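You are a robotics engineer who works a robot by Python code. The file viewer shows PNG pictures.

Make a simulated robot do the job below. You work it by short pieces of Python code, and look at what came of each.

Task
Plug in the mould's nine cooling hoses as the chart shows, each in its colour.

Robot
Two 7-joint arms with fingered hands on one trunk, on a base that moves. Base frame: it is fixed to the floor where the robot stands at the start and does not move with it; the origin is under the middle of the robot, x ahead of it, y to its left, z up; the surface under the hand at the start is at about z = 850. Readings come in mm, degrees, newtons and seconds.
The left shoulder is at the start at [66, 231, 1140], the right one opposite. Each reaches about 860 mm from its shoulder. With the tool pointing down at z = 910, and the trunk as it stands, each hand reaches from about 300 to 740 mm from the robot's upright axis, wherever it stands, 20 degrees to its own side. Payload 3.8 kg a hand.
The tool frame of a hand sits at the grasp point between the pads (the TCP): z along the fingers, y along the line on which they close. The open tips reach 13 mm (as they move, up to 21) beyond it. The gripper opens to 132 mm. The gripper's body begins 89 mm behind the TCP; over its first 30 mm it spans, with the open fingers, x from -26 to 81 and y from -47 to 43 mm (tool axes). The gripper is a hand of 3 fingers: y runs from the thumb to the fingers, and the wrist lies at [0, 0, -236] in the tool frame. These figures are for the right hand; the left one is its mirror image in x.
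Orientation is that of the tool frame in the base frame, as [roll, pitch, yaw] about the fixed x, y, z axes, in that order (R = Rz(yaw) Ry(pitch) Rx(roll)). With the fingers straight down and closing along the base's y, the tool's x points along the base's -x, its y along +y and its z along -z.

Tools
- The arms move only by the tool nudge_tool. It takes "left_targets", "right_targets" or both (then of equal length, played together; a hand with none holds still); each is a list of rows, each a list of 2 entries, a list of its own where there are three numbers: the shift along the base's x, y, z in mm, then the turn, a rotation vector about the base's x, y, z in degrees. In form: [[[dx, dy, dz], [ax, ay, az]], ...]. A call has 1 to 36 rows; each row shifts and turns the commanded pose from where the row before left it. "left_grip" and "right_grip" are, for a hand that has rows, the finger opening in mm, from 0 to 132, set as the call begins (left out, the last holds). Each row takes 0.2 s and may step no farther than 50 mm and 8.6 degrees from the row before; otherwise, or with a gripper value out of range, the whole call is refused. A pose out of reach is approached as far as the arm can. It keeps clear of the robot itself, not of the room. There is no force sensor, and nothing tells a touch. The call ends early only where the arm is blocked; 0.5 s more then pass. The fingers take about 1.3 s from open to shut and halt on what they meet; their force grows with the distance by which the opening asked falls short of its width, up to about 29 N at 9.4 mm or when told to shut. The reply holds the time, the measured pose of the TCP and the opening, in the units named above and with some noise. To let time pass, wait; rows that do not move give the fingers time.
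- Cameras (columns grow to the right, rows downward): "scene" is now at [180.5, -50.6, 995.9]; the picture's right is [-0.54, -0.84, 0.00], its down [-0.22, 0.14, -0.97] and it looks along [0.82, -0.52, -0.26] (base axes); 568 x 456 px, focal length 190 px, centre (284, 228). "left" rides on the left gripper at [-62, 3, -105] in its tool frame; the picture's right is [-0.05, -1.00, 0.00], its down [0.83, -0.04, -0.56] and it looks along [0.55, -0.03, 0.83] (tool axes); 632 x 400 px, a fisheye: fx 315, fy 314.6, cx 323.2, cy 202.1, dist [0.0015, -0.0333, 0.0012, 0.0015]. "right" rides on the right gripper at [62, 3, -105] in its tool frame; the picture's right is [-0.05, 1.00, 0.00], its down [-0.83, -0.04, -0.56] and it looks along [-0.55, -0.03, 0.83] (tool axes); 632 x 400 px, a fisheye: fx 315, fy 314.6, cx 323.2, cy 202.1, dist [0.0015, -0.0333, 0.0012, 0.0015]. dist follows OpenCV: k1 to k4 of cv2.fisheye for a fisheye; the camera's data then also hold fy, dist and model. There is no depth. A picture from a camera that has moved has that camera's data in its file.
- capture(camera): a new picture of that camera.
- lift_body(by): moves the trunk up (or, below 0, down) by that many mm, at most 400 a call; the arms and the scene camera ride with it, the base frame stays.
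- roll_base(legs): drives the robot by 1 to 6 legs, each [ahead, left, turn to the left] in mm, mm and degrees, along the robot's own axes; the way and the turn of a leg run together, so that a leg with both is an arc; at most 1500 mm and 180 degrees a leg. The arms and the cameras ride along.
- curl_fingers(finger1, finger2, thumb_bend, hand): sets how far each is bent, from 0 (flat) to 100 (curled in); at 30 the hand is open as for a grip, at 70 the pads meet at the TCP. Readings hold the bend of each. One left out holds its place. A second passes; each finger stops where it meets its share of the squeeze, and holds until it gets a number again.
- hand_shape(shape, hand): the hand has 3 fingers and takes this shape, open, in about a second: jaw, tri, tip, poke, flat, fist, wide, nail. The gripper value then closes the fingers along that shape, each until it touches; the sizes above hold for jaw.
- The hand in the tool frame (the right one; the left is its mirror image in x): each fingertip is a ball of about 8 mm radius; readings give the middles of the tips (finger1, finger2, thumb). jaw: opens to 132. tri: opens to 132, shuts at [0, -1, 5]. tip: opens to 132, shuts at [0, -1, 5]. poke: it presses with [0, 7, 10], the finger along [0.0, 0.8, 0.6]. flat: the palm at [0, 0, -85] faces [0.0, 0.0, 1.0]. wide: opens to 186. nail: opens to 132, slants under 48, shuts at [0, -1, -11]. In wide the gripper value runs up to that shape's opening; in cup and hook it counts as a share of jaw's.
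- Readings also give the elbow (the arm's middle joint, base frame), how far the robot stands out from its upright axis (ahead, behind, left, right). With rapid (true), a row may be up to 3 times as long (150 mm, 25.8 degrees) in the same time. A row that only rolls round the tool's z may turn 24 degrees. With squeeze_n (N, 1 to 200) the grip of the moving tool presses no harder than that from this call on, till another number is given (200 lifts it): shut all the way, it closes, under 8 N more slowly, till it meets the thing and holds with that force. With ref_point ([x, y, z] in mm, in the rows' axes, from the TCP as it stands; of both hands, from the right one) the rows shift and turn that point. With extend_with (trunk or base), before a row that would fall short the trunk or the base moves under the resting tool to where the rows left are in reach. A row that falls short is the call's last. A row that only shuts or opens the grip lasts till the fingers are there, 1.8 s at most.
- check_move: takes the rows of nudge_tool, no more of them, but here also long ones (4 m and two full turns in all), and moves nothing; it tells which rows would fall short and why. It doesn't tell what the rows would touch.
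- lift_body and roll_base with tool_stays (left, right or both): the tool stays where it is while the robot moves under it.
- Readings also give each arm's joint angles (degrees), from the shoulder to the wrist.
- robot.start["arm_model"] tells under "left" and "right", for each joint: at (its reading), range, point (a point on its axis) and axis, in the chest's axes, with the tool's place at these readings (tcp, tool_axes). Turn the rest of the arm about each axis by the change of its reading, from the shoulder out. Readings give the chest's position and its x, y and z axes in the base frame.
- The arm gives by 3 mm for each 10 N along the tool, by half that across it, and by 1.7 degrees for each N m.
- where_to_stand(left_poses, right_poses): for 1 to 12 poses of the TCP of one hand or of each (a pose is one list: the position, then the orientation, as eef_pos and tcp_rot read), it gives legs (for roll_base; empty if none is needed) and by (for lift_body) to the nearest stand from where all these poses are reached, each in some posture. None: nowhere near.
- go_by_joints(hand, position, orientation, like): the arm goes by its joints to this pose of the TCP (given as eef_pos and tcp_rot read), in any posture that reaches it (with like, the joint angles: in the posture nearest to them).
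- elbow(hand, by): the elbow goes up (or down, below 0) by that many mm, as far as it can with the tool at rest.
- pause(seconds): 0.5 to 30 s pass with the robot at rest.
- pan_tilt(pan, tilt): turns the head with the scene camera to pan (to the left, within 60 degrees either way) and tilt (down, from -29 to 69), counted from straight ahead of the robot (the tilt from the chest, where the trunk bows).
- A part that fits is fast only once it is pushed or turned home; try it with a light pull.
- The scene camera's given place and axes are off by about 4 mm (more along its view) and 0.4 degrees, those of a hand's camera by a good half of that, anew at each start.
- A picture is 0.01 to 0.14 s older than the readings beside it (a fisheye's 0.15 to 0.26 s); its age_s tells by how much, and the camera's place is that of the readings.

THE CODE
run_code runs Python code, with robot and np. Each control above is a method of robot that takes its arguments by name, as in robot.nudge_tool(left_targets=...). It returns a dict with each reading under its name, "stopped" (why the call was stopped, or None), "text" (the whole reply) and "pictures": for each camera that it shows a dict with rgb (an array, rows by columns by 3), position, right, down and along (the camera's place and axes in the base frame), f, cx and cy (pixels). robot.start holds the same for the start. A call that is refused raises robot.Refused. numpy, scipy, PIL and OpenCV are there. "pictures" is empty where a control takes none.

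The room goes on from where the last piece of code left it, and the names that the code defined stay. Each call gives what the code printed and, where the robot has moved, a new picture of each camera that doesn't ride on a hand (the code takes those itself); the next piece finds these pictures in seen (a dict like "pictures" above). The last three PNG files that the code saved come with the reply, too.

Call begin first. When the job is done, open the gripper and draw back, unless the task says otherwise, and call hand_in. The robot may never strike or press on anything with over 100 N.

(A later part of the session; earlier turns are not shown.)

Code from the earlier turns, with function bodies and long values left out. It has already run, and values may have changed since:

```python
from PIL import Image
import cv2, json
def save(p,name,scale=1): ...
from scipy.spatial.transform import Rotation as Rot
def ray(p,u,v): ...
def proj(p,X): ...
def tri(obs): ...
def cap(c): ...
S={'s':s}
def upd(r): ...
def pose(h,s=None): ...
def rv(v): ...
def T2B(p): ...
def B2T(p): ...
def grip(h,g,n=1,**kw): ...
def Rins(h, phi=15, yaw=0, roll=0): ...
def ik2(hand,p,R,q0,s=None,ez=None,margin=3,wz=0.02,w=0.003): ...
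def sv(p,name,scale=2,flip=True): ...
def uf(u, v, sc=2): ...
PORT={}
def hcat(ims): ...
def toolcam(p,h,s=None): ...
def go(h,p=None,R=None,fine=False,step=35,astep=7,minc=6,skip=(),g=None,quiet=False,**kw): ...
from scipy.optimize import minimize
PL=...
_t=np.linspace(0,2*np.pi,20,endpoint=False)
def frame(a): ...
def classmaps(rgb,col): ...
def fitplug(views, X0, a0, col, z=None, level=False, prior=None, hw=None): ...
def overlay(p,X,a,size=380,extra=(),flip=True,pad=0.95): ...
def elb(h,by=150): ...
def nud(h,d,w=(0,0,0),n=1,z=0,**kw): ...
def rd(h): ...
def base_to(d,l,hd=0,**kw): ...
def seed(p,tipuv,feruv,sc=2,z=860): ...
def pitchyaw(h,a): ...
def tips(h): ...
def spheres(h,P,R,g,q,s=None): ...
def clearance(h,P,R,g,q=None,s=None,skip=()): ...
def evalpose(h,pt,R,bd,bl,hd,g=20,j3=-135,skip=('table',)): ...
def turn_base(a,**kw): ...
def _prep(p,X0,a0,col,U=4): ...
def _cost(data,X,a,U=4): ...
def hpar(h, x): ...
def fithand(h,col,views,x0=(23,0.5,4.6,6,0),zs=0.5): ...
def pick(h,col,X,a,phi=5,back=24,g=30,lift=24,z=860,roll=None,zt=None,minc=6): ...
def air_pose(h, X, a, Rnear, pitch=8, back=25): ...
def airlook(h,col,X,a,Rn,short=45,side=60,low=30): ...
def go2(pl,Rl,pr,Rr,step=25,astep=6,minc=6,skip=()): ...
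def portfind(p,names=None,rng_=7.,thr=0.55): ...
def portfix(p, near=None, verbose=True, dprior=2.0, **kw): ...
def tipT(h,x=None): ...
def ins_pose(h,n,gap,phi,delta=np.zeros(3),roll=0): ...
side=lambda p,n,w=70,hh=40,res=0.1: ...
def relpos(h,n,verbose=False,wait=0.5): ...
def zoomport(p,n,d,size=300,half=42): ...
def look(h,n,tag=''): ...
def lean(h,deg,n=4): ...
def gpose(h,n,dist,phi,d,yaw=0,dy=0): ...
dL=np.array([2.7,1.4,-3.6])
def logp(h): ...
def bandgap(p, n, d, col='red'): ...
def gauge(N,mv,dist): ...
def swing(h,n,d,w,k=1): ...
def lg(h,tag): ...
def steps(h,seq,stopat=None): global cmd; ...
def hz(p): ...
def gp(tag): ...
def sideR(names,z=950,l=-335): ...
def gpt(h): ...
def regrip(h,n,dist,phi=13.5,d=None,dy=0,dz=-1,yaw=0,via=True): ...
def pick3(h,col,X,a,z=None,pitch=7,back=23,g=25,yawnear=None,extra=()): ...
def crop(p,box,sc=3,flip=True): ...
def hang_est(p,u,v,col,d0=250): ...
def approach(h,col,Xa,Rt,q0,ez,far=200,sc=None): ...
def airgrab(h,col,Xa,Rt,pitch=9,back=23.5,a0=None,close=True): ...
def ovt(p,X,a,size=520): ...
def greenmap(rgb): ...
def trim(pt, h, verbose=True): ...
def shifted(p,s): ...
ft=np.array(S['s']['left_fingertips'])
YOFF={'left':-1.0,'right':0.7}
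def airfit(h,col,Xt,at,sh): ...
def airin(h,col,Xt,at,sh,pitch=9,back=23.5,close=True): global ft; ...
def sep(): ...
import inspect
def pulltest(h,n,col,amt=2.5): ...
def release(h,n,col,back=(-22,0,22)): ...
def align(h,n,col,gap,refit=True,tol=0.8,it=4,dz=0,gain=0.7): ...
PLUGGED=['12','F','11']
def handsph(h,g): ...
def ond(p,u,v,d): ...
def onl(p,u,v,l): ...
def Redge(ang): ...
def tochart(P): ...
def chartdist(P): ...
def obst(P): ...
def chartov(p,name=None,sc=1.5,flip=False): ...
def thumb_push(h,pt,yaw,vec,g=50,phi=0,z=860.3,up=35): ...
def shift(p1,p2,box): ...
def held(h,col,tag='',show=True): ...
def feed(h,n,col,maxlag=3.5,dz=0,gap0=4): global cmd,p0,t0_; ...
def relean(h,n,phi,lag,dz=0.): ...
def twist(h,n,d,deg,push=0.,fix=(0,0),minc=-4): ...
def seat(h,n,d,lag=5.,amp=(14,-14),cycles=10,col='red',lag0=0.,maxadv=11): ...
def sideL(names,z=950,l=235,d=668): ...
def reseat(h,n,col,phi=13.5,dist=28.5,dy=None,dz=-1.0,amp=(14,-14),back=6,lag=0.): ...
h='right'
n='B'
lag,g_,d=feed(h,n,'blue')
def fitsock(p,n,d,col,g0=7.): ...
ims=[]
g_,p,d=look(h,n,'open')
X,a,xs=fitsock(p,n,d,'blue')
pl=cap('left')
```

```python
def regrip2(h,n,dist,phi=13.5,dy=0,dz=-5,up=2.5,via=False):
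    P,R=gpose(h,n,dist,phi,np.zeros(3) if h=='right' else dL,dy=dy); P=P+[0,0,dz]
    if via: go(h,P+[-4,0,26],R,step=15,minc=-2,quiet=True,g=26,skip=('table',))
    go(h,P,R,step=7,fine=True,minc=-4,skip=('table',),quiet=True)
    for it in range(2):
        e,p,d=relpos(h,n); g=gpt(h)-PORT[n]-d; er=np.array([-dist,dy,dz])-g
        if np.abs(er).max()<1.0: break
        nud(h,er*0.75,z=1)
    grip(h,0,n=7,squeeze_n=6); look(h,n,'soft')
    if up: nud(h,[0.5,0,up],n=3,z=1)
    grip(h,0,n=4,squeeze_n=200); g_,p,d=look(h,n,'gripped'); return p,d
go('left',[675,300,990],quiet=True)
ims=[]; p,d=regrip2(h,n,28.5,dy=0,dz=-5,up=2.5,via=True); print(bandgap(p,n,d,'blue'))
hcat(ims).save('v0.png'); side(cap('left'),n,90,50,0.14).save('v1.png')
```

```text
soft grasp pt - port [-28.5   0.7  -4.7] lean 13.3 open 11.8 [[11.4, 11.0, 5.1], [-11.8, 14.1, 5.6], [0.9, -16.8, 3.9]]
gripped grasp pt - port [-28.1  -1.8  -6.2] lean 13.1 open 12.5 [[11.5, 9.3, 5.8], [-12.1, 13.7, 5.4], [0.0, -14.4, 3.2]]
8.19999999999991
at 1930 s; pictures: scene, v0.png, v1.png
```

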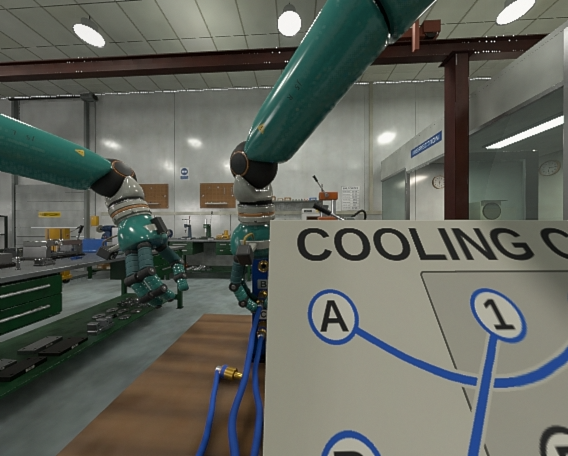

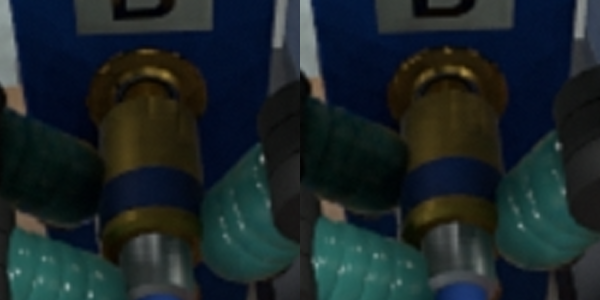

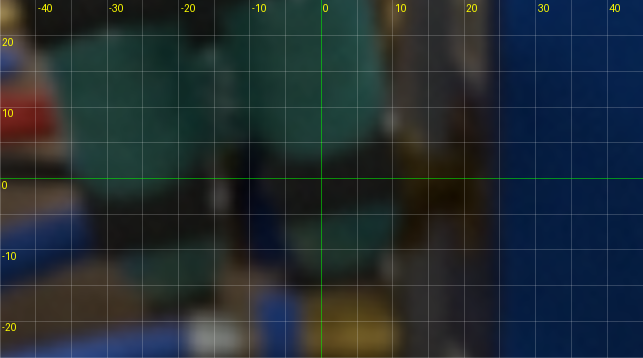

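```python
def centre(h,n,dy,dz,d,soft=True):
    if soft: grip(h,0,n=2,squeeze_n=6)
    for it in range(4):
        upd(robot.pause(seconds=0.5)); er=np.array([dy,dz])-(gpt(h)-PORT[n]-d)[1:]
        if np.abs(er).max()<0.9: break
        nud(h,[0.3,*np.clip(er*0.7,-2.5,2.5)],n=2)
    print('centred',gpt(h)-PORT[n]-d); grip(h,0,n=4,squeeze_n=200)
ims=[]; centre(h,n,0,-2.3,np.array([0.6,0,0])); look(h,n,'level')
adv=seat(h,n,None,amp=(14,-14),col='blue',maxadv=9,lag0=0.5)
g_,p,d=look(h,n); print('bandgap %.1f'%bandgap(p,n,d,'blue')); hcat(ims).save('v0.png'); side(cap('left'),n,90,50,0.14).save('v1.png')
```

```text
centred [-28.   -0.3  -3.1]
level grasp pt - port [-26.8  -2.4  -3.8] lean 13.0 open 12.0 [[11.9, 10.6, 4.6], [-12.1, 13.7, 5.4], [-0.2, -15.0, 3.9]]
pushed -0.6 -0.2(-0.8,1.0) 1.3(1.3,1.6) 1.0(-1.1,1.5) 2.9(0.9,1.9) 4.8(1.6,2.5) 6.1(0.6,3.5) 6.0(-0.7,1.8) 6.3(1.2,3.5) end 6.3 lag 4.8
 grasp pt - port [-20.3  -1.1  -1.6] lean 13.4 open 12.6 [[11.8, 10.9, 4.5], [-11.5, 13.1, 5.5], [0.3, -13.3, 3.5]]
bandgap -1.3
at 1954 s; pictures: scene, v0.png, v1.png
```

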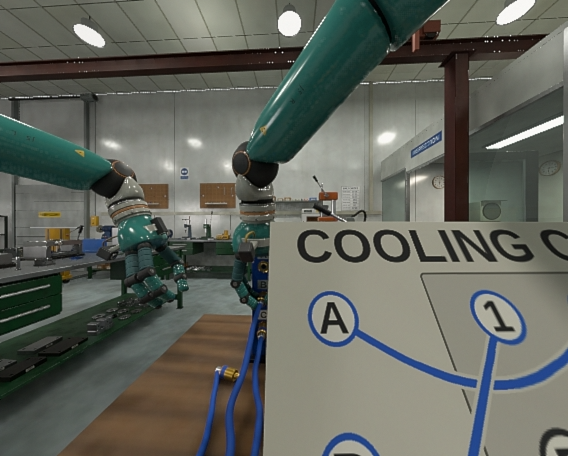

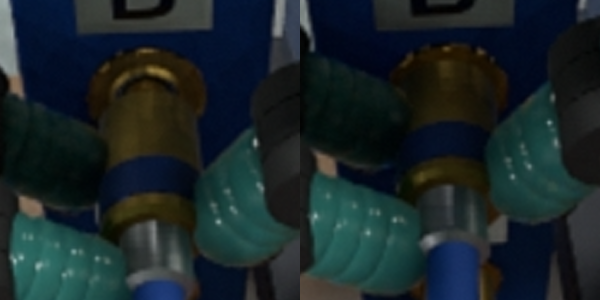

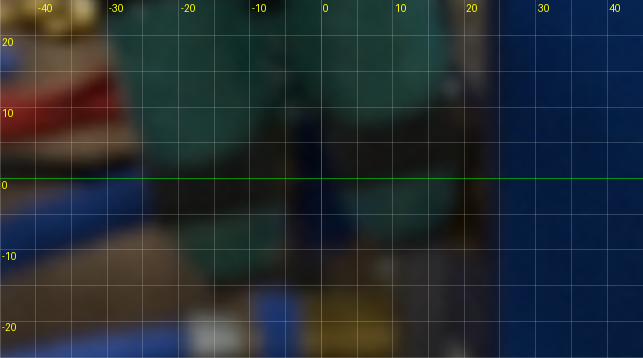

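```python
ims=[]
pulltest(h,n,'blue'); p=release(h,n,'blue',back=(-22,0,26)); PLUGGED.append('B'); hcat(ims).save('v0.png')
go(h,[630,100,1150],Rins(h,12,5),step=25,quiet=True)
upd(robot.pause(seconds=0.5)); pl=cap('left'); hcat([side(pl,k,70,40,0.16) for k in ['B','C','9']]).save('v1.png'); sv(pl,'v2.png',1.5)
```

```text
pull: moved 0.2 of 2.5 bandgap -1.0
released: bandgap -1.1
at 1961 s; pictures: scene, v0.png, v1.png, v2.png
```

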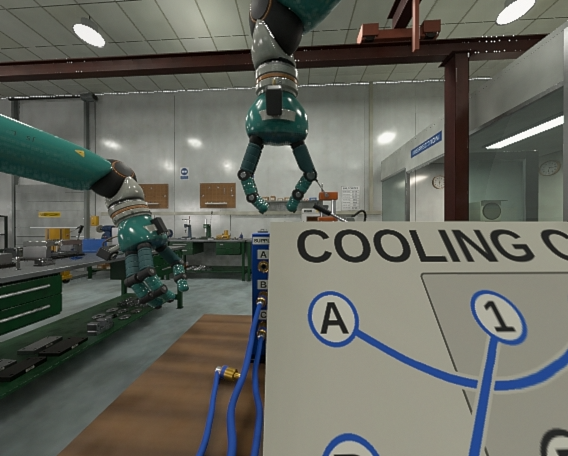

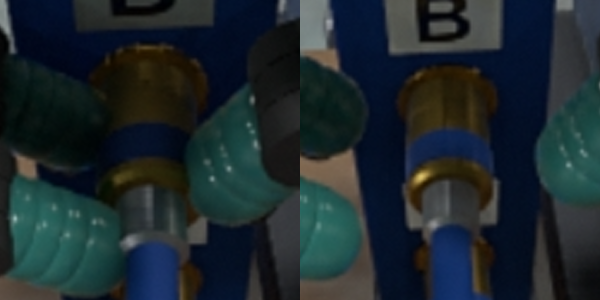

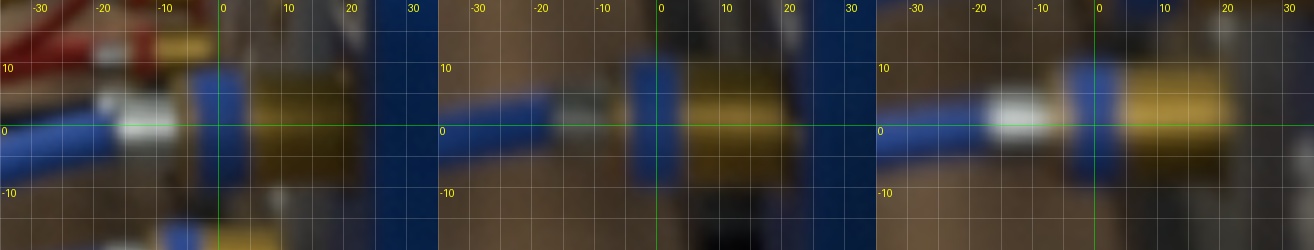

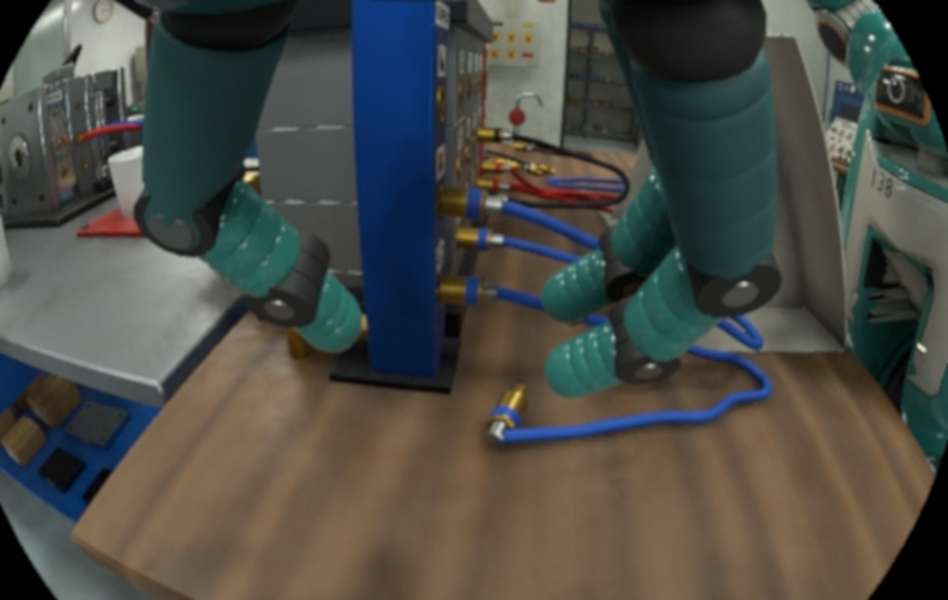

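```python
go('left',[620,310,1120],Rins('left',10,-40),g=28,quiet=True); go('left',[540,310,1260],Rins('left',5,5),quiet=True)
go('right',[600,-80,1260],Rins('right',5,15),quiet=True)
turn_base(-8); chartov(cap('scene')).save('v1.png'); base_to(132,-545)
h='right'
go(h,[600,-760,1150],Rins(h,3,-8),g=28,quiet=True); elb(h)
go(h,[615,-760,970],Rins(h,3,-8))
upd(robot.pause(seconds=0.6)); pr=cap(h); sv(pr,'v0.png',1.5)
```

```text
base [124.6  52.1  -0.1] None
base [ 140.7 -548.5    0.3] None
right elbow [ 331.2 -890.5 1463.5] q [ 151   56 -142   94  -37   68  129] None
right T [ 615.6 -760.7  980.8] err [ 0.6 -0.7 10.8] ang 0.9 q [ 127   58 -130  102  -61   53  146] open 28.9 clr (115.0, 'table', 'tip') path 104.4
at 1978 s; pictures: scene, v1.png, v0.png
```

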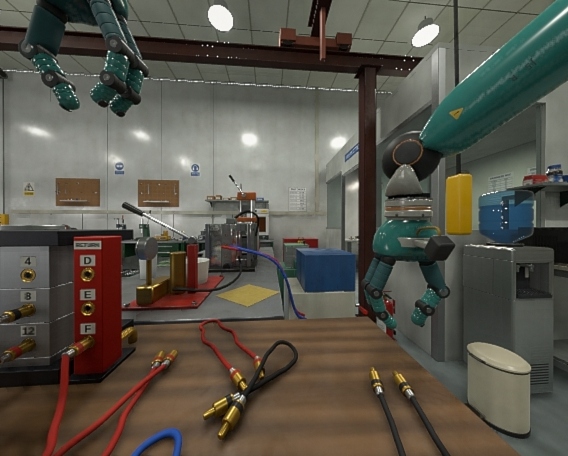

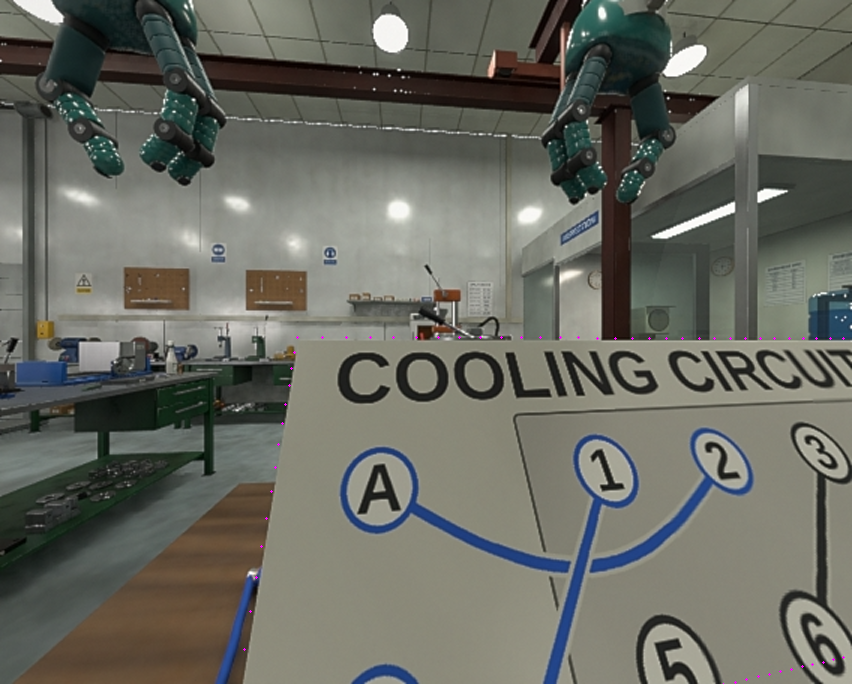

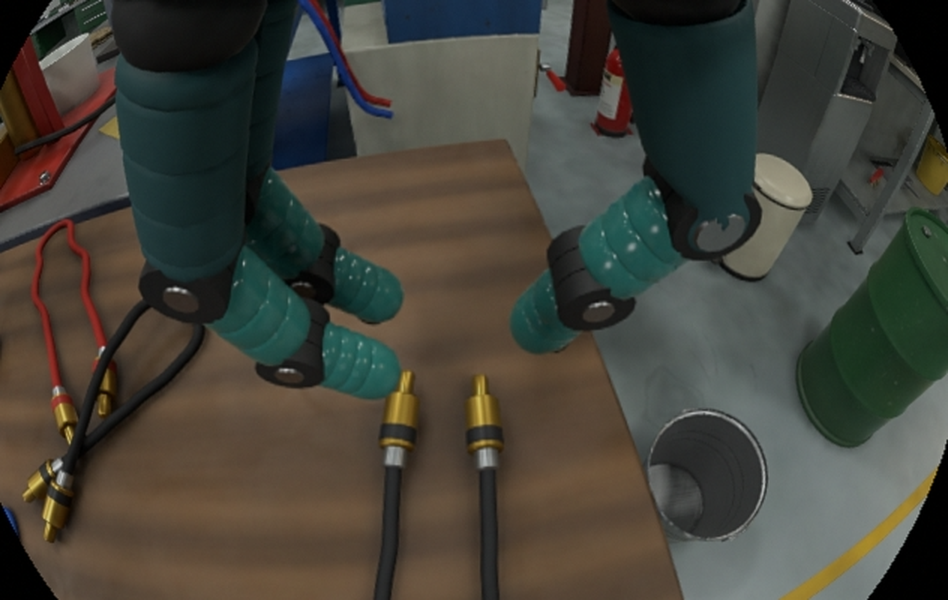

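```python
def ikpath(h,poses,q,n=6,ez=None):
    out=[]; worst=0
    for (P0,R0),(P1,R1) in zip(poses[:-1],poses[1:]):
        w=Rot.from_matrix(R1@R0.T).as_rotvec(degrees=True)
        for t in np.linspace(0,1,n+1)[1:]:
            q,e,an=ik2(h,T2B(np.array(P0)+(np.array(P1)-P0)*t),rv(w*t)@R0,q,margin=3,w=0.02); worst=max(worst,e,an*3)
    return q,worst
print([(j['range']) for j in robot.start['arm_model']['left']['joints']] if 'joints' in robot.start['arm_model']['left'] else robot.start['arm_model']['left'])
qh,_,_=ik2('left',T2B([600,-400,1080]),Rins('left',10,0),np.array(S['s']['left_joint angles']),ez=1430,wz=0.01)
for Xp in [(520,-520,1000),(450,-520,980)]:
  for psi in [0,40,-40]:
    for rho in [0,-30,-60,-90]:
        R0=Rins('left',-47,psi); ax=R0@hpar('left',[23,0,4.6,13,0])[1]; R=rv(ax*rho)@R0
        q,w=ikpath('left',[(np.array([600,-400,1080.]),Rins('left',10,0)),(np.array(Xp,float),R)],qh)
        print(Xp,psi,rho,'fingers',B2T(R[:,2]).round(2),np.round(q).astype(int),round(w,1))
```

```text
{'at': [166.96, 32.72, -76.93, 64.11, -38.64, 115.16, -7.55], 'range': [[-66.0, 170.0], [-23.0, 147.0], [-147.0, 147.0], [2.0, 144.0], [-164.0, 164.0], [-115.0, 115.0], [-172.0, 172.0]], 'point': [[20.0, 173.9, 0.0], [24.6, 231.0, 38.5], [45.6, 228.9, 132.9], [89.9, 194.8, 353.5], [93.0, 121.6, 421.1], [82.8, -60.0, 509.9], [103.5, -60.0, 459.0]], 'axis': [[0.0, -0.9553, -0.2955], [-0.9742, -0.0667, 0.2155], [-0.2173, 0.0216, -0.9759], [0.9626, -0.1607, -0.2179], [0.0504, 0.8972, -0.4388], [0.918, 0.1314, 0.3741], [-0.3774, 0.0002, 0.926]], 'slides': [False, False, False, False, False, False, False], 'tcp': [172.0, -60.0, 291.0], 'tool_axes': [[-0.926, 0.0, -0.3774], [0.0001, 1.0, -0.0002], [0.3774, -0.0002, -0.926]]}
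(520, -520, 1000) 0 0 fingers [-0.7 -0.  -0.7] [ 110   23 -113   58  -22  102  132] 0.0
(520, -520, 1000) 0 -30 fingers [-0.6 -0.5 -0.6] [ 106   43 -110   79  -13   76  138] 0.0
(520, -520, 1000) 0 -60 fingers [-0.3 -0.8 -0.4] [  95   61 -104  101   -4   48  135] 0.0
(520, -520, 1000) 0 -90 fingers [ 0.1 -1.  -0.2] [ 64  71 -78 120   5  19 122] 0.0
(520, -520, 1000) 40 0 fingers [-0.6 -0.5 -0.7] [ 111   44 -115   84  -12   71  157] 0.0
(520, -520, 1000) 40 -30 fingers [-0.2 -0.8 -0.6] [ 107   63 -112  111  -13   33  161] 0.0
(520, -520, 1000) 40 -60 fingers [ 0.3 -0.8 -0.4] [  93   73 -105  133  -24   -9  169] 0.0
(520, -520, 1000) 40 -90 fingers [ 0.7 -0.7 -0.2] [  75   62 -103  141  -38  -56  169] 12.9
(520, -520, 1000) -40 0 fingers [-0.6  0.5 -0.7] [ 116    7 -119   50  -35  112  100] 0.0
(520, -520, 1000) -40 -30 fingers [-0.8  0.  -0.6] [ 106   19 -110   50  -24  109  113] 0.0
(520, -520, 1000) -40 -60 fingers [-0.8 -0.5 -0.4] [  98   35 -106   63  -10   94  121] 0.0
(520, -520, 1000) -40 -90 fingers [-0.5 -0.8 -0.2] [  88   50 -101   82    3   73  121] 0.0
(450, -520, 980) 0 0 fingers [-0.7 -0.  -0.7] [ 113   29 -114   81  -22   86  138] 0.0
(450, -520, 980) 0 -30 fingers [-0.6 -0.5 -0.6] [ 107   49 -111   98  -15   63  140] 0.0
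(450, -520, 980) 0 -60 fingers [-0.3 -0.8 -0.4] [  92   66 -104  116   -8   37  134] 0.0
(450, -520, 980) 0 -90 fingers [ 0.1 -1.  -0.2] [ 51  73 -72 131  -3  12 122] 0.0
(450, -520, 980) 40 0 fingers [-0.6 -0.5 -0.7] [ 112   49 -116  102  -15   57  160] 0.0
(450, -520, 980) 40 -30 fingers [-0.2 -0.8 -0.6] [ 107   67 -115  126  -19   21  164] 0.0
(450, -520, 980) 40 -60 fingers [ 0.3 -0.8 -0.4] [  88   73 -108  141  -32  -15  169] 11.4
(450, -520, 980) 40 -90 fingers [ 0.7 -0.7 -0.2] [  68   54 -114  141  -56  -70  169] 32.6
(450, -520, 980) -40 0 fingers [-0.6  0.5 -0.7] [ 117   13 -113   74  -35  101  114] 0.0
(450, -520, 980) -40 -30 fingers [-0.8  0.  -0.6] [ 108   27 -110   76  -23   93  119] 0.0
(450, -520, 980) -40 -60 fingers [-0.8 -0.5 -0.4] [  99   42 -107   85  -11   79  122] 0.0
(450, -520, 980) -40 -90 fingers [-0.5 -0.8 -0.2] [  85   57 -102   99    1   61  118] 0.0
at 1978 s; pictures: none, as the robot has not moved
```

```python
X,a,f=fitplug([pr],*seed(pr,(480,375),(487,458),1.5),'black',level=True,z=860); print(B2T(X),B2T(a)*100,f)
X,a=pick(h,'black',X,a,phi=3,back=23.5,g=26)
assert S['s'][h+'_opening']>9
go(h,[600,-740,1050],Rins(h,8,0),step=22,quiet=True)
go(h,[560,-590,1270],Rins(h,15,10),step=22)
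upd(robot.pause(seconds=2)); ps=cap('scene'); save(ps,'v1.png',1.5)
```

```text
[ 647.7 -774.6  860. ] [ 99.1 -13.7   0. ] -8.704638627014884
plug [ 647.5 -773.6  860. ] [ 99.1 -13.5   0. ] -14.3
aim [ 624.3 -770.2  864.7] -7.8 3.5
right T [ 622.6 -768.9  869.1] err [-1.6  1.3  0.4] ang 0.3 q [ 112   54 -130   97  -66   40  144] open 26.3 clr (34.4, 'table', 'md') path 34.2
tips z [860.7 863.4 860.1]
right [ 624.2 -769.9  865.7] [176.4, 3.2, 151.5] open 9.9 [[11.9, 10.5, 4.3], [-11.4, 14.5, 6.0], [0.6, -14.1, 3.5]]
right [ 623.9 -767.6  888.3] [176.3, 3.1, 151.6] open 9.9 [[11.9, 10.5, 4.3], [-11.4, 14.5, 6.0], [0.6, -14.1, 3.5]]
right in hand: back 25.7 y 1.2 z 4.7 pitch 5.1 yaw -1.5 f -13.4
right T [ 557. -589. 1269.] err [-3.  1. -1.] ang 0.4 q [ 153   49 -110   91  -46   78  140] open 10.0 clr (132.6, 'other mj', 'mj') path 133.7
at 2001 s; pictures: scene, v0.png, v1.png
```

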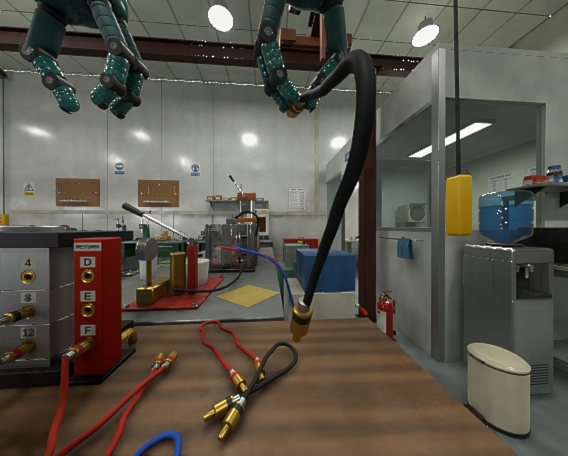

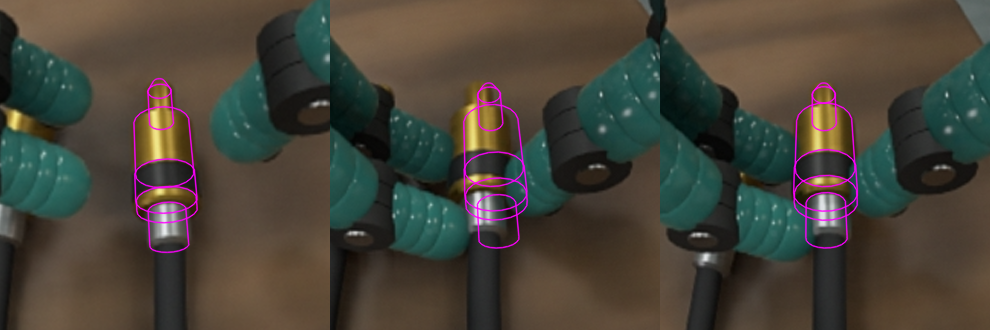

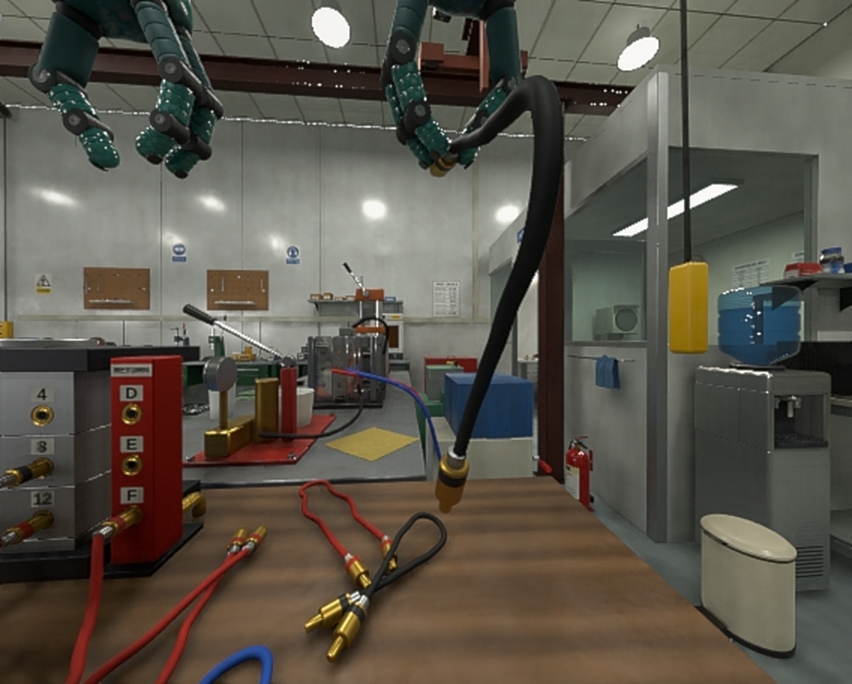

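```python
def air_est(p,u,v,col,d0=200):
    best=None
    for dd in [0.85*d0,1.15*d0]:
        for a0 in [T2B([0.5,0,-0.87]),T2B([0.1,0,-1])]:
            X,a,f=fitplug([p],np.array(p['position'])+ray(p,u,v)*dd,a0,col)
            if best is None or f<best[2]: best=(X,a,f)
    print(B2T(best[0]),B2T(best[1])*100,best[2]); return best[:2]
def Rair(h,a,rho,pitch=13):
    # the pose got by pitching the port pose (yaw 0) onto the axis a, rolled by rho about it
    R0=Rins(h,pitch,0); P,R=air_pose(h,np.zeros(3),a,R0,pitch,23); return rv(a*rho)@R
X,a=air_est(ps,299,331,'black')
h='left'; R=Rair(h,a,-55); P,R=air_pose(h,X,a,R,13,23); print(B2T(P),B2T(R[:,2]))
go(h,[580,-430,1130],Rins(h,0,0),g=34,quiet=True)
go(h,B2T(P-110*R[:,2]),R)
upd(robot.pause(seconds=1)); ps=cap('scene'); pl=cap(h); hcat([overlay(ps,X,a,400,flip=False,pad=1.5),overlay(pl,X,a,400,pad=2.5)]).save('v0.png'); sv(pl,'v1.png',1.5)
```

```text
[ 540.1 -584.6 1009. ] [ 32.4   8.7 -94.2] -4.5640910565548936
[ 534.4 -582.9 1032.7] [-0.4 -0.8 -0.4]
left T [ 579.5 -493.8 1083. ] err [2.9 0.2 1.2] ang 0.7 q [ 102   57 -102   81   -3   70  152] open 34.1 clr (56.6, 'red', 'fore') path 57.8
at 2010 s; pictures: scene, v0.png, v1.png
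```

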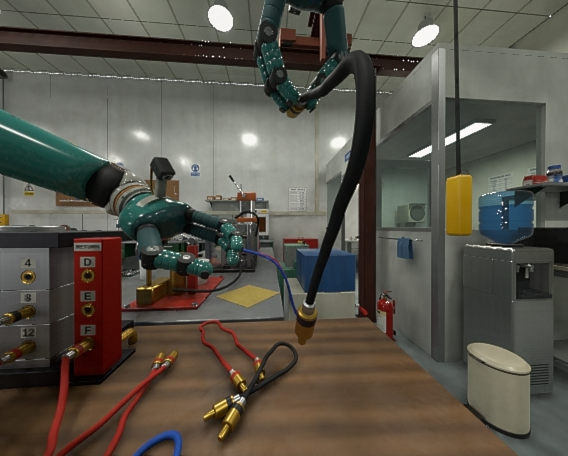

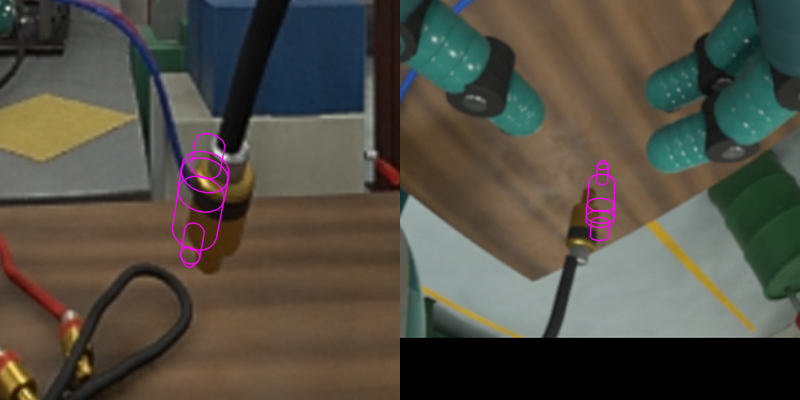

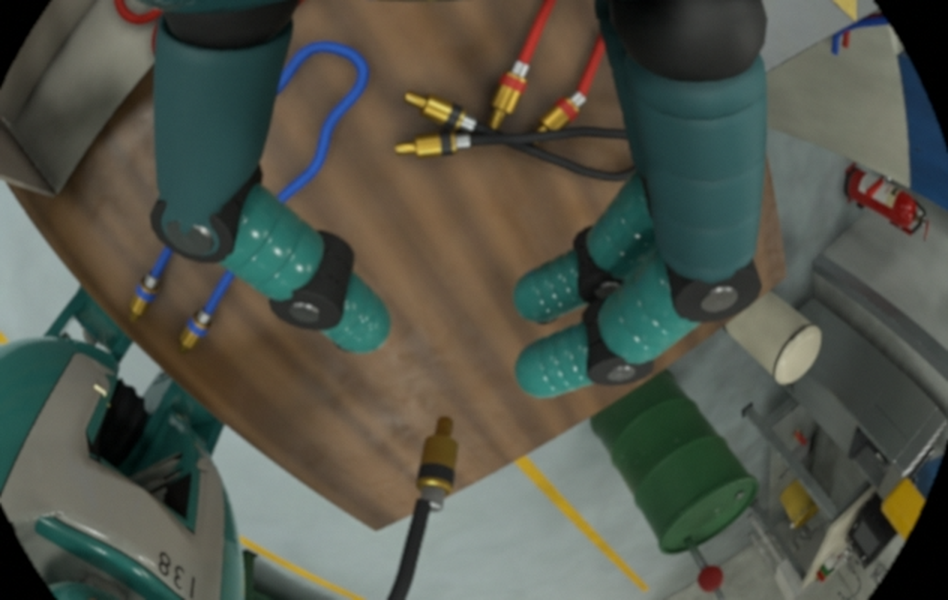

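```python
t,e1=tri([(ps,304,343),(pl,*uf(445,418,1.5))]); f_,e2=tri([(ps,308,306),(pl,*uf(433,497,1.5))]); a=(t-f_)/np.linalg.norm(t-f_); print(e1,e2,np.linalg.norm(t-f_))
X,a,f=fitplug([ps,pl],(t+f_)/2+9*a,a,'black'); print(B2T(X),B2T(a)*100,f)
def airtake(h,col,X,a,rho,pitch=13,back=23,deep=1.0):
    R=Rair(h,a,rho,pitch); P,R=air_pose(h,X,a,R,pitch,back)
    go(h,B2T(P-42*R[:,2]),R,step=15,g=30); upd(robot.pause(seconds=2))
    s0=toolcam(cap('scene'),h); sh=trim(s0,h); vt=toolcam(cap(h),h); P_,R_=pose(h)
    Xt,at,f=fitplug([shifted(s0,sh),vt],R_.T@(X-P_),R_.T@a,col); print('tool',Xt,np.round(pitchyaw(h,at),1),f)
    global ft; ft=np.array(S['s'][h+'_fingertips']); hcat([ovt(shifted(s0,sh),Xt,at,400),ovt(vt,Xt,at,400)]).save('v1.png')
    return Xt,at,sh
Xt,at,sh=airtake(h,'black',X,a,-55); print(YOFF)
```

```text
[1.1, 1.3] [1.0, 1.2] 46.72615752182543
[ 524.2 -589.2 1016.9] [ 40.4   6.7 -91.2] -8.689601656254144
left T [ 530.1 -553.4 1049.8] err [-1.8 -0.1 -9.8] ang 0.1 q [ 101   56 -101   96   -6   53  151] open 29.3 clr (50.0, 'chart', 'fore') path 57.5
trim -1.5 -0.75 1.44
tool [12.9  3.3 50. ] [14.9 -0.2] -14.073119619404572
{'left': -1.0, 'right': 0.7}
at 2017 s; pictures: scene, v1.png
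```

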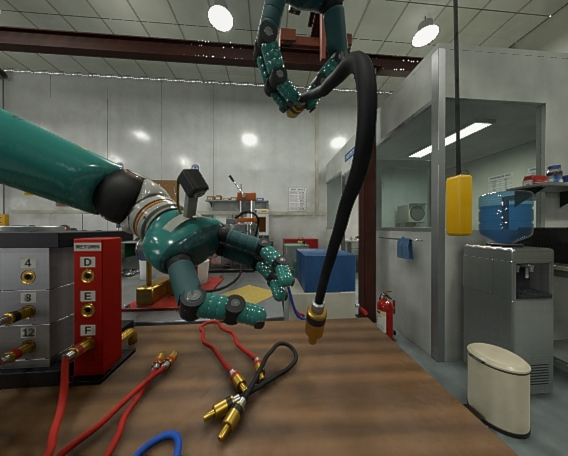

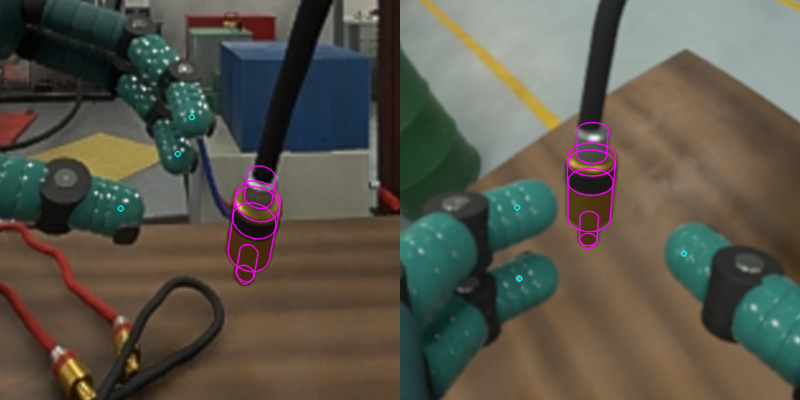

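```python
def airin(h,col,Xt,at,sh,pitch=13,back=23,close=True,zz=3.6):
    global ft
    ok=False
    for it in range(5):
        P_,R_=pose(h); Xw=P_+R_@Xt; aw=R_@at
        P,R=air_pose(h,Xw,aw,R_,pitch,back)
        if abs(pitchyaw(h,at)[0]-pitch)<2.5 and abs(pitchyaw(h,at)[1])<2.5: R=R_
        P=Xw-back*aw-R@np.array([0,YOFF[h],zz])
        go(h,B2T(P),R,step=12,fine=True,quiet=True)
        P_,R_=pose(h); Xt,at,f,st_,vt=airfit(h,col,R_.T@(Xw-P_),R_.T@aw,sh); e=Xt-back*at-[0,YOFF[h],zz]
        print('off',e,np.round(pitchyaw(h,at),1),round(f,1))
        if f>-8: break
        if abs(e[0])<1.6 and abs(e[1])<1.8 and abs(e[2])<1.1: ok=True; break
    ft=np.array(S['s'][h+'_fingertips']); ims=[ovt(st_,Xt,at,300),ovt(vt,Xt,at,300)]
    if ok and close:
        grip(h,0,n=5,squeeze_n=200); rd(h); vt=toolcam(cap(h),h); st_=shifted(toolcam(cap('scene'),h),sh)
        Xh,ah=fithand(h,col,[vt,st_],x0=(back,0,4.6,pitch,0),zs=2); ft=np.array(S['s'][h+'_fingertips']); ims+=[ovt(st_,Xh,ah,300),ovt(vt,Xh,ah,300)]
    else: print('NOT CLOSED')
    hcat(ims).save('v0.png'); return Xt,at
Xt,at=airin(h,'black',Xt,at,sh); rd('right')
```

```text
off [ 1.2 -0.2  0.7] [15.8 -0.5] -10.5
left [ 514.  -590.3 1039.7] [146.7, 56.0, 6.5] open 11.7 [[-12.3, 8.7, 4.5], [11.2, 12.8, 5.5], [-0.5, -15.0, 3.9]]
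left in hand: back 24.8 y -3.4 z 2.9 pitch 19.7 yaw -1.6 f -3.7
right [ 557.3 -588.8 1271.3] [-179.6, 15.2, 169.9] open 10.0 [[11.9, 10.5, 4.3], [-11.4, 14.5, 6.0], [0.6, -14.1, 3.5]]
at 2023 s; pictures: scene, v0.png
```

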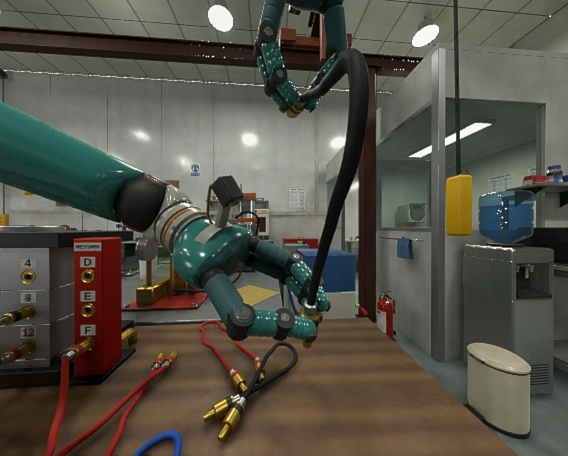

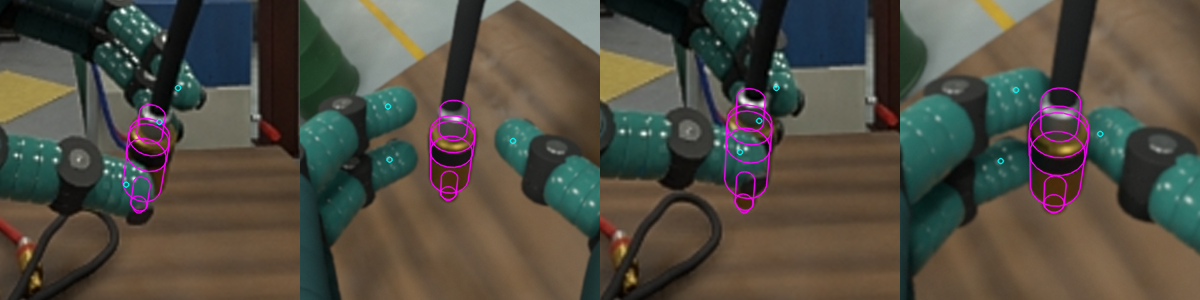

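```python
grip(h,30,n=4); upd(robot.pause(seconds=1.5))
Xt,at,f,st_,vt=airfit(h,'black',Xt,at,sh); print(Xt,np.round(pitchyaw(h,at),1),f)
Xt,at=airin(h,'black',Xt,at,sh,pitch=10,back=22,zz=4.0)
```

```text
[22.4  2.2 13.8] [16.9  0. ] -10.431309450553316
off [ 0.9 -2.4 -2.6] [ 9.2 -0.5] -12.3
off [ 2.8  0.5 -1.1] [ 8.7 -0.8] -11.3
off [-0.5 -2.3 -1.2] [ 8.9 -1. ] -11.8
off [ 0.5  0.3 -0.5] [ 9.2 -0.8] -11.2
left [ 514.1 -591.2 1036.6] [139.8, 61.1, -0.9] open 12.9 [[-12.0, 13.9, 4.2], [12.1, 13.5, 5.3], [-0.2, -13.0, 2.4]]
left in hand: back 22.4 y -3.0 z 2.3 pitch 9.7 yaw -4.9 f -8.9
at 2046 s; pictures: scene, v0.png
```

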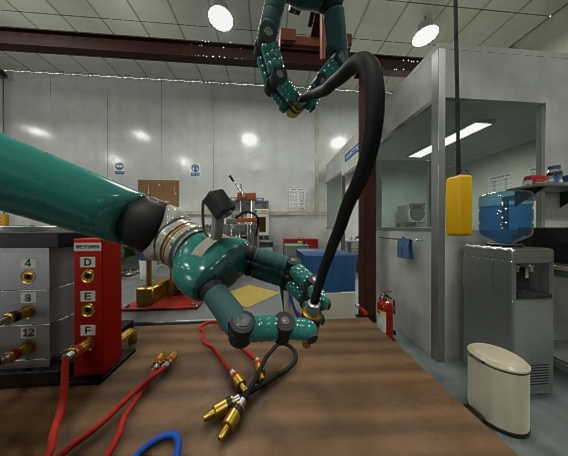

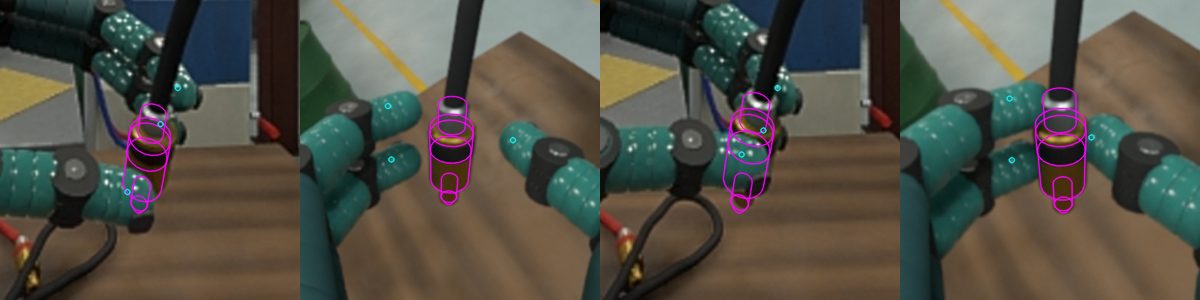

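```python
HZ={'left':2.5,'right':4.6}
src=inspect.getsource(fithand).replace("(x[2]-4.6)/zs","(x[2]-(4.6 if zs>1 else HZ[h]))/zs"); exec(src)
go2([545,-500,1090],Rins('left',-15,0,-20),[560,-670,1230],Rins('right',10,0),step=15,astep=5)
go2([560,-490,1190],Rins('left',15,-5),[550,-690,1130],Rins('right',-10,0,15),step=15,astep=5)
aR=T2B([0.42,0,-0.907]); RR=Rair('right',aR,55,6)
go2([560,-540,1275],Rins('left',20,-10),[520,-590,1040],RR,step=15,astep=5)
ims=[]; held('left','black'); hcat(ims).save('v0.png'); rd('right')
```

```text
left T [ 544.3 -499.  1091.3] q [ 122   53 -106   93  -34   69  135] open 13.2 clr (114.7, 'chart', 'mj')
right T [ 559.2 -671.6 1227. ] q [ 151   59 -117   99  -47   78  144] open 10.0 clr (127.1, 'other px', 'dj')
left T [ 560.4 -491.4 1188.8] q [ 146   51 -110  102  -54   69  152] open 13.2 clr (118.5, 'other mj', 'mj')
right T [ 552.9 -691.7 1122.3] q [ 132   64 -116   96  -36   74  128] open 10.1 clr (118.5, 'other mj', 'mj')
left T [ 560.2 -540.8 1274.2] q [ 150   45 -104   90  -51   77  146] open 13.2 clr (149.1, 'other cam', 'tip')
right T [ 520.3 -588.8 1041.2] q [  99   58 -109   91    5   66  133] open 10.1 clr (149.1, 'other tip', 'cam')
left in hand: back 21.7 y -2.2 z 2.7 pitch 13.6 yaw -5.4 f -12.1
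  open 13.2 [[-12.1, 13.6, 5.3], [12.1, 13.5, 5.3], [-0.2, -13.0, 2.4]]
right [ 520.5 -588.8 1041.2] [133.4, -60.9, 149.8] open 10.1 [[11.9, 10.5, 4.3], [-11.4, 14.5, 6.0], [-0.1, -12.3, 2.8]]
at 2056 s; pictures: scene, v0.png
```

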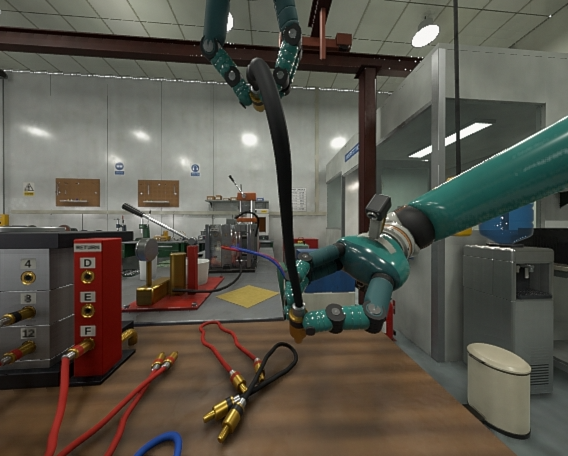

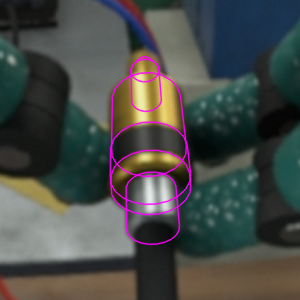

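```python
h='right'; grip(h,44,n=6); upd(robot.pause(seconds=1)); P_,R_=pose(h); go(h,B2T(P_-40*R_[:,2]),step=10,quiet=True); upd(robot.pause(seconds=4))
ps=cap('scene'); pr=cap(h); save(ps,'v0.png',1.5); sv(pr,'v1.png',1.5)
```

```text
at 2065 s; pictures: scene, v0.png, v1.png
```

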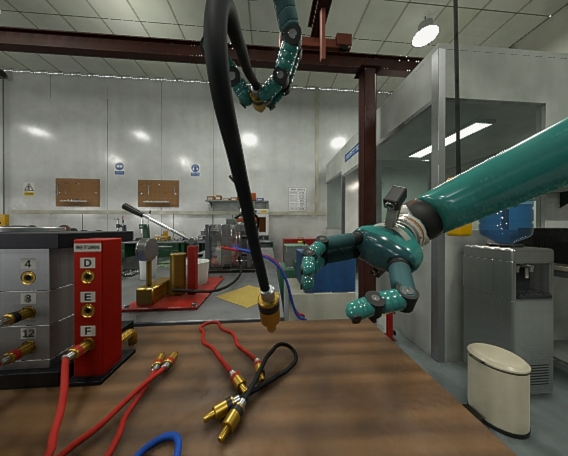

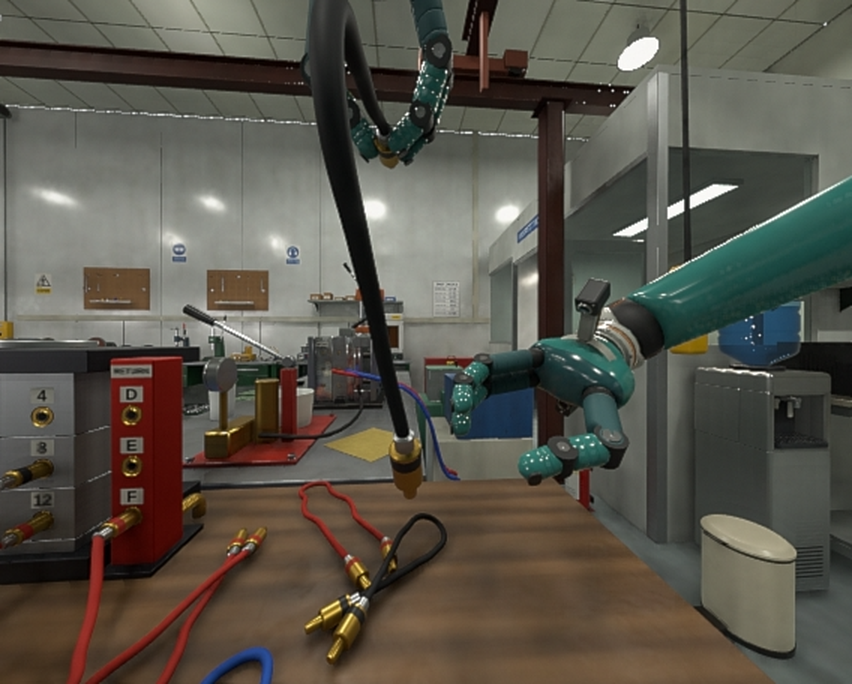

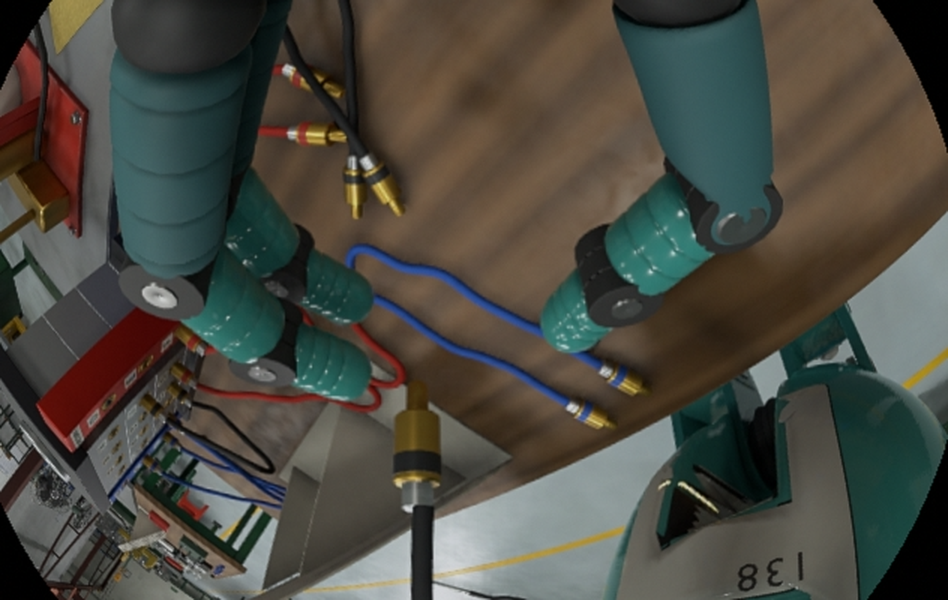

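```python
def airtri(ps,ph,tip_s,fer_s,tip_h,fer_h,col,sc=1.5):
    t,e1=tri([(ps,*tip_s),(ph,*uf(*tip_h,sc))]); f_,e2=tri([(ps,*fer_s),(ph,*uf(*fer_h,sc))]); a=(t-f_)/np.linalg.norm(t-f_); print(e1,e2,round(np.linalg.norm(t-f_),1))
    X,a,f=fitplug([ps,ph],(t+f_)/2+9*a,a,col); print(B2T(X),B2T(a)*100,f); return X,a
X,a=airtri(ps,pr,(273,332),(268,296),(417,380),(417,495),'black')
Xt,at,sh=airtake(h,'black',X,a,55,pitch=11,back=23)
Xt,at=airin(h,'black',Xt,at,sh,pitch=11,back=23,zz=4.0)
```

```text
[3.8, 5.7] [3.4, 5.0] 47.3
[ 518.2 -553.4 1037.6] [ 48.1 -15.6 -86.3] -9.358538356575604
right T [ 519.3 -589.2 1082. ] err [-0.4 -1.5  0.5] ang 0.4 q [ 114   67 -114  106    0   50  145] open 28.5 clr (103.9, 'other dj', 'cam') path 102.7
trim -2.25 -1.0 1.14
tool [-31.    2.5  59.5] [20.1 -2.2] 8.809229456435764
off [-8.1 64.6 20.7] [ 24.3 -50.4] -0.1
NOT CLOSED
at 2080 s; pictures: scene, v1.png, v0.png
```

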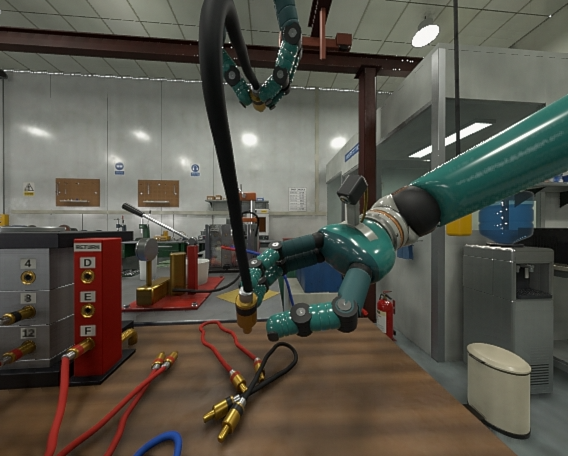

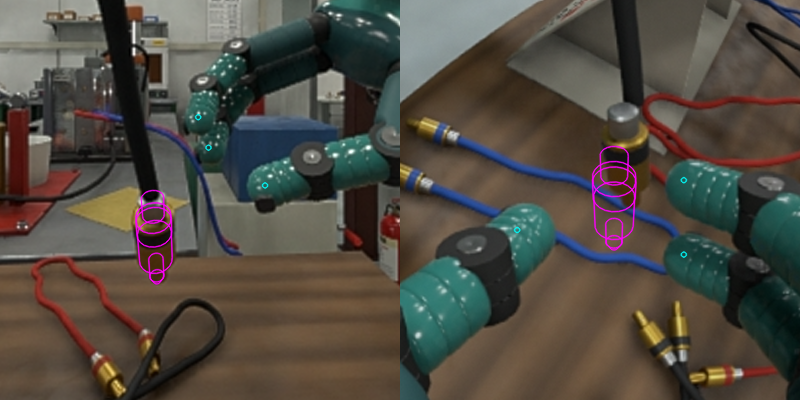

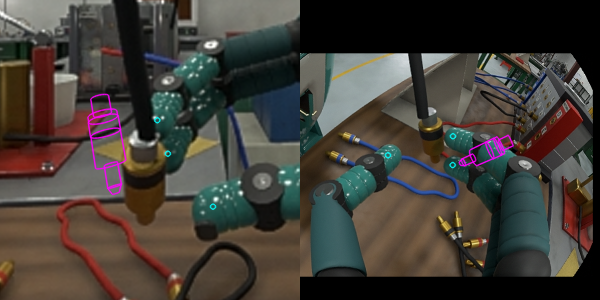

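```python
P_,R_=pose(h); go(h,B2T(P_-45*R_[:,2]),step=10,quiet=True,g=36)
def swingcheck(box,n=6,dt=0.5):
    out=[]; fr=[]
    for i in range(n):
        upd(robot.pause(seconds=dt)); p=cap('scene'); x0,y0,x1,y1=box; m=classmaps(p['rgb'][y0:y1,x0:x1],'black')['b']; fr.append(Image.fromarray(p['rgb'][y0:y1,x0:x1]).resize(((x1-x0)*2,(y1-y0)*2)))
    return fr
upd(robot.pause(seconds=10)); hcat(swingcheck((210,260,300,350))).save('v0.png'); ps=cap('scene'); pr=cap(h); sv(pr,'v1.png',1.5)
```

```text
at 2096 s; pictures: scene, v0.png, v1.png
```

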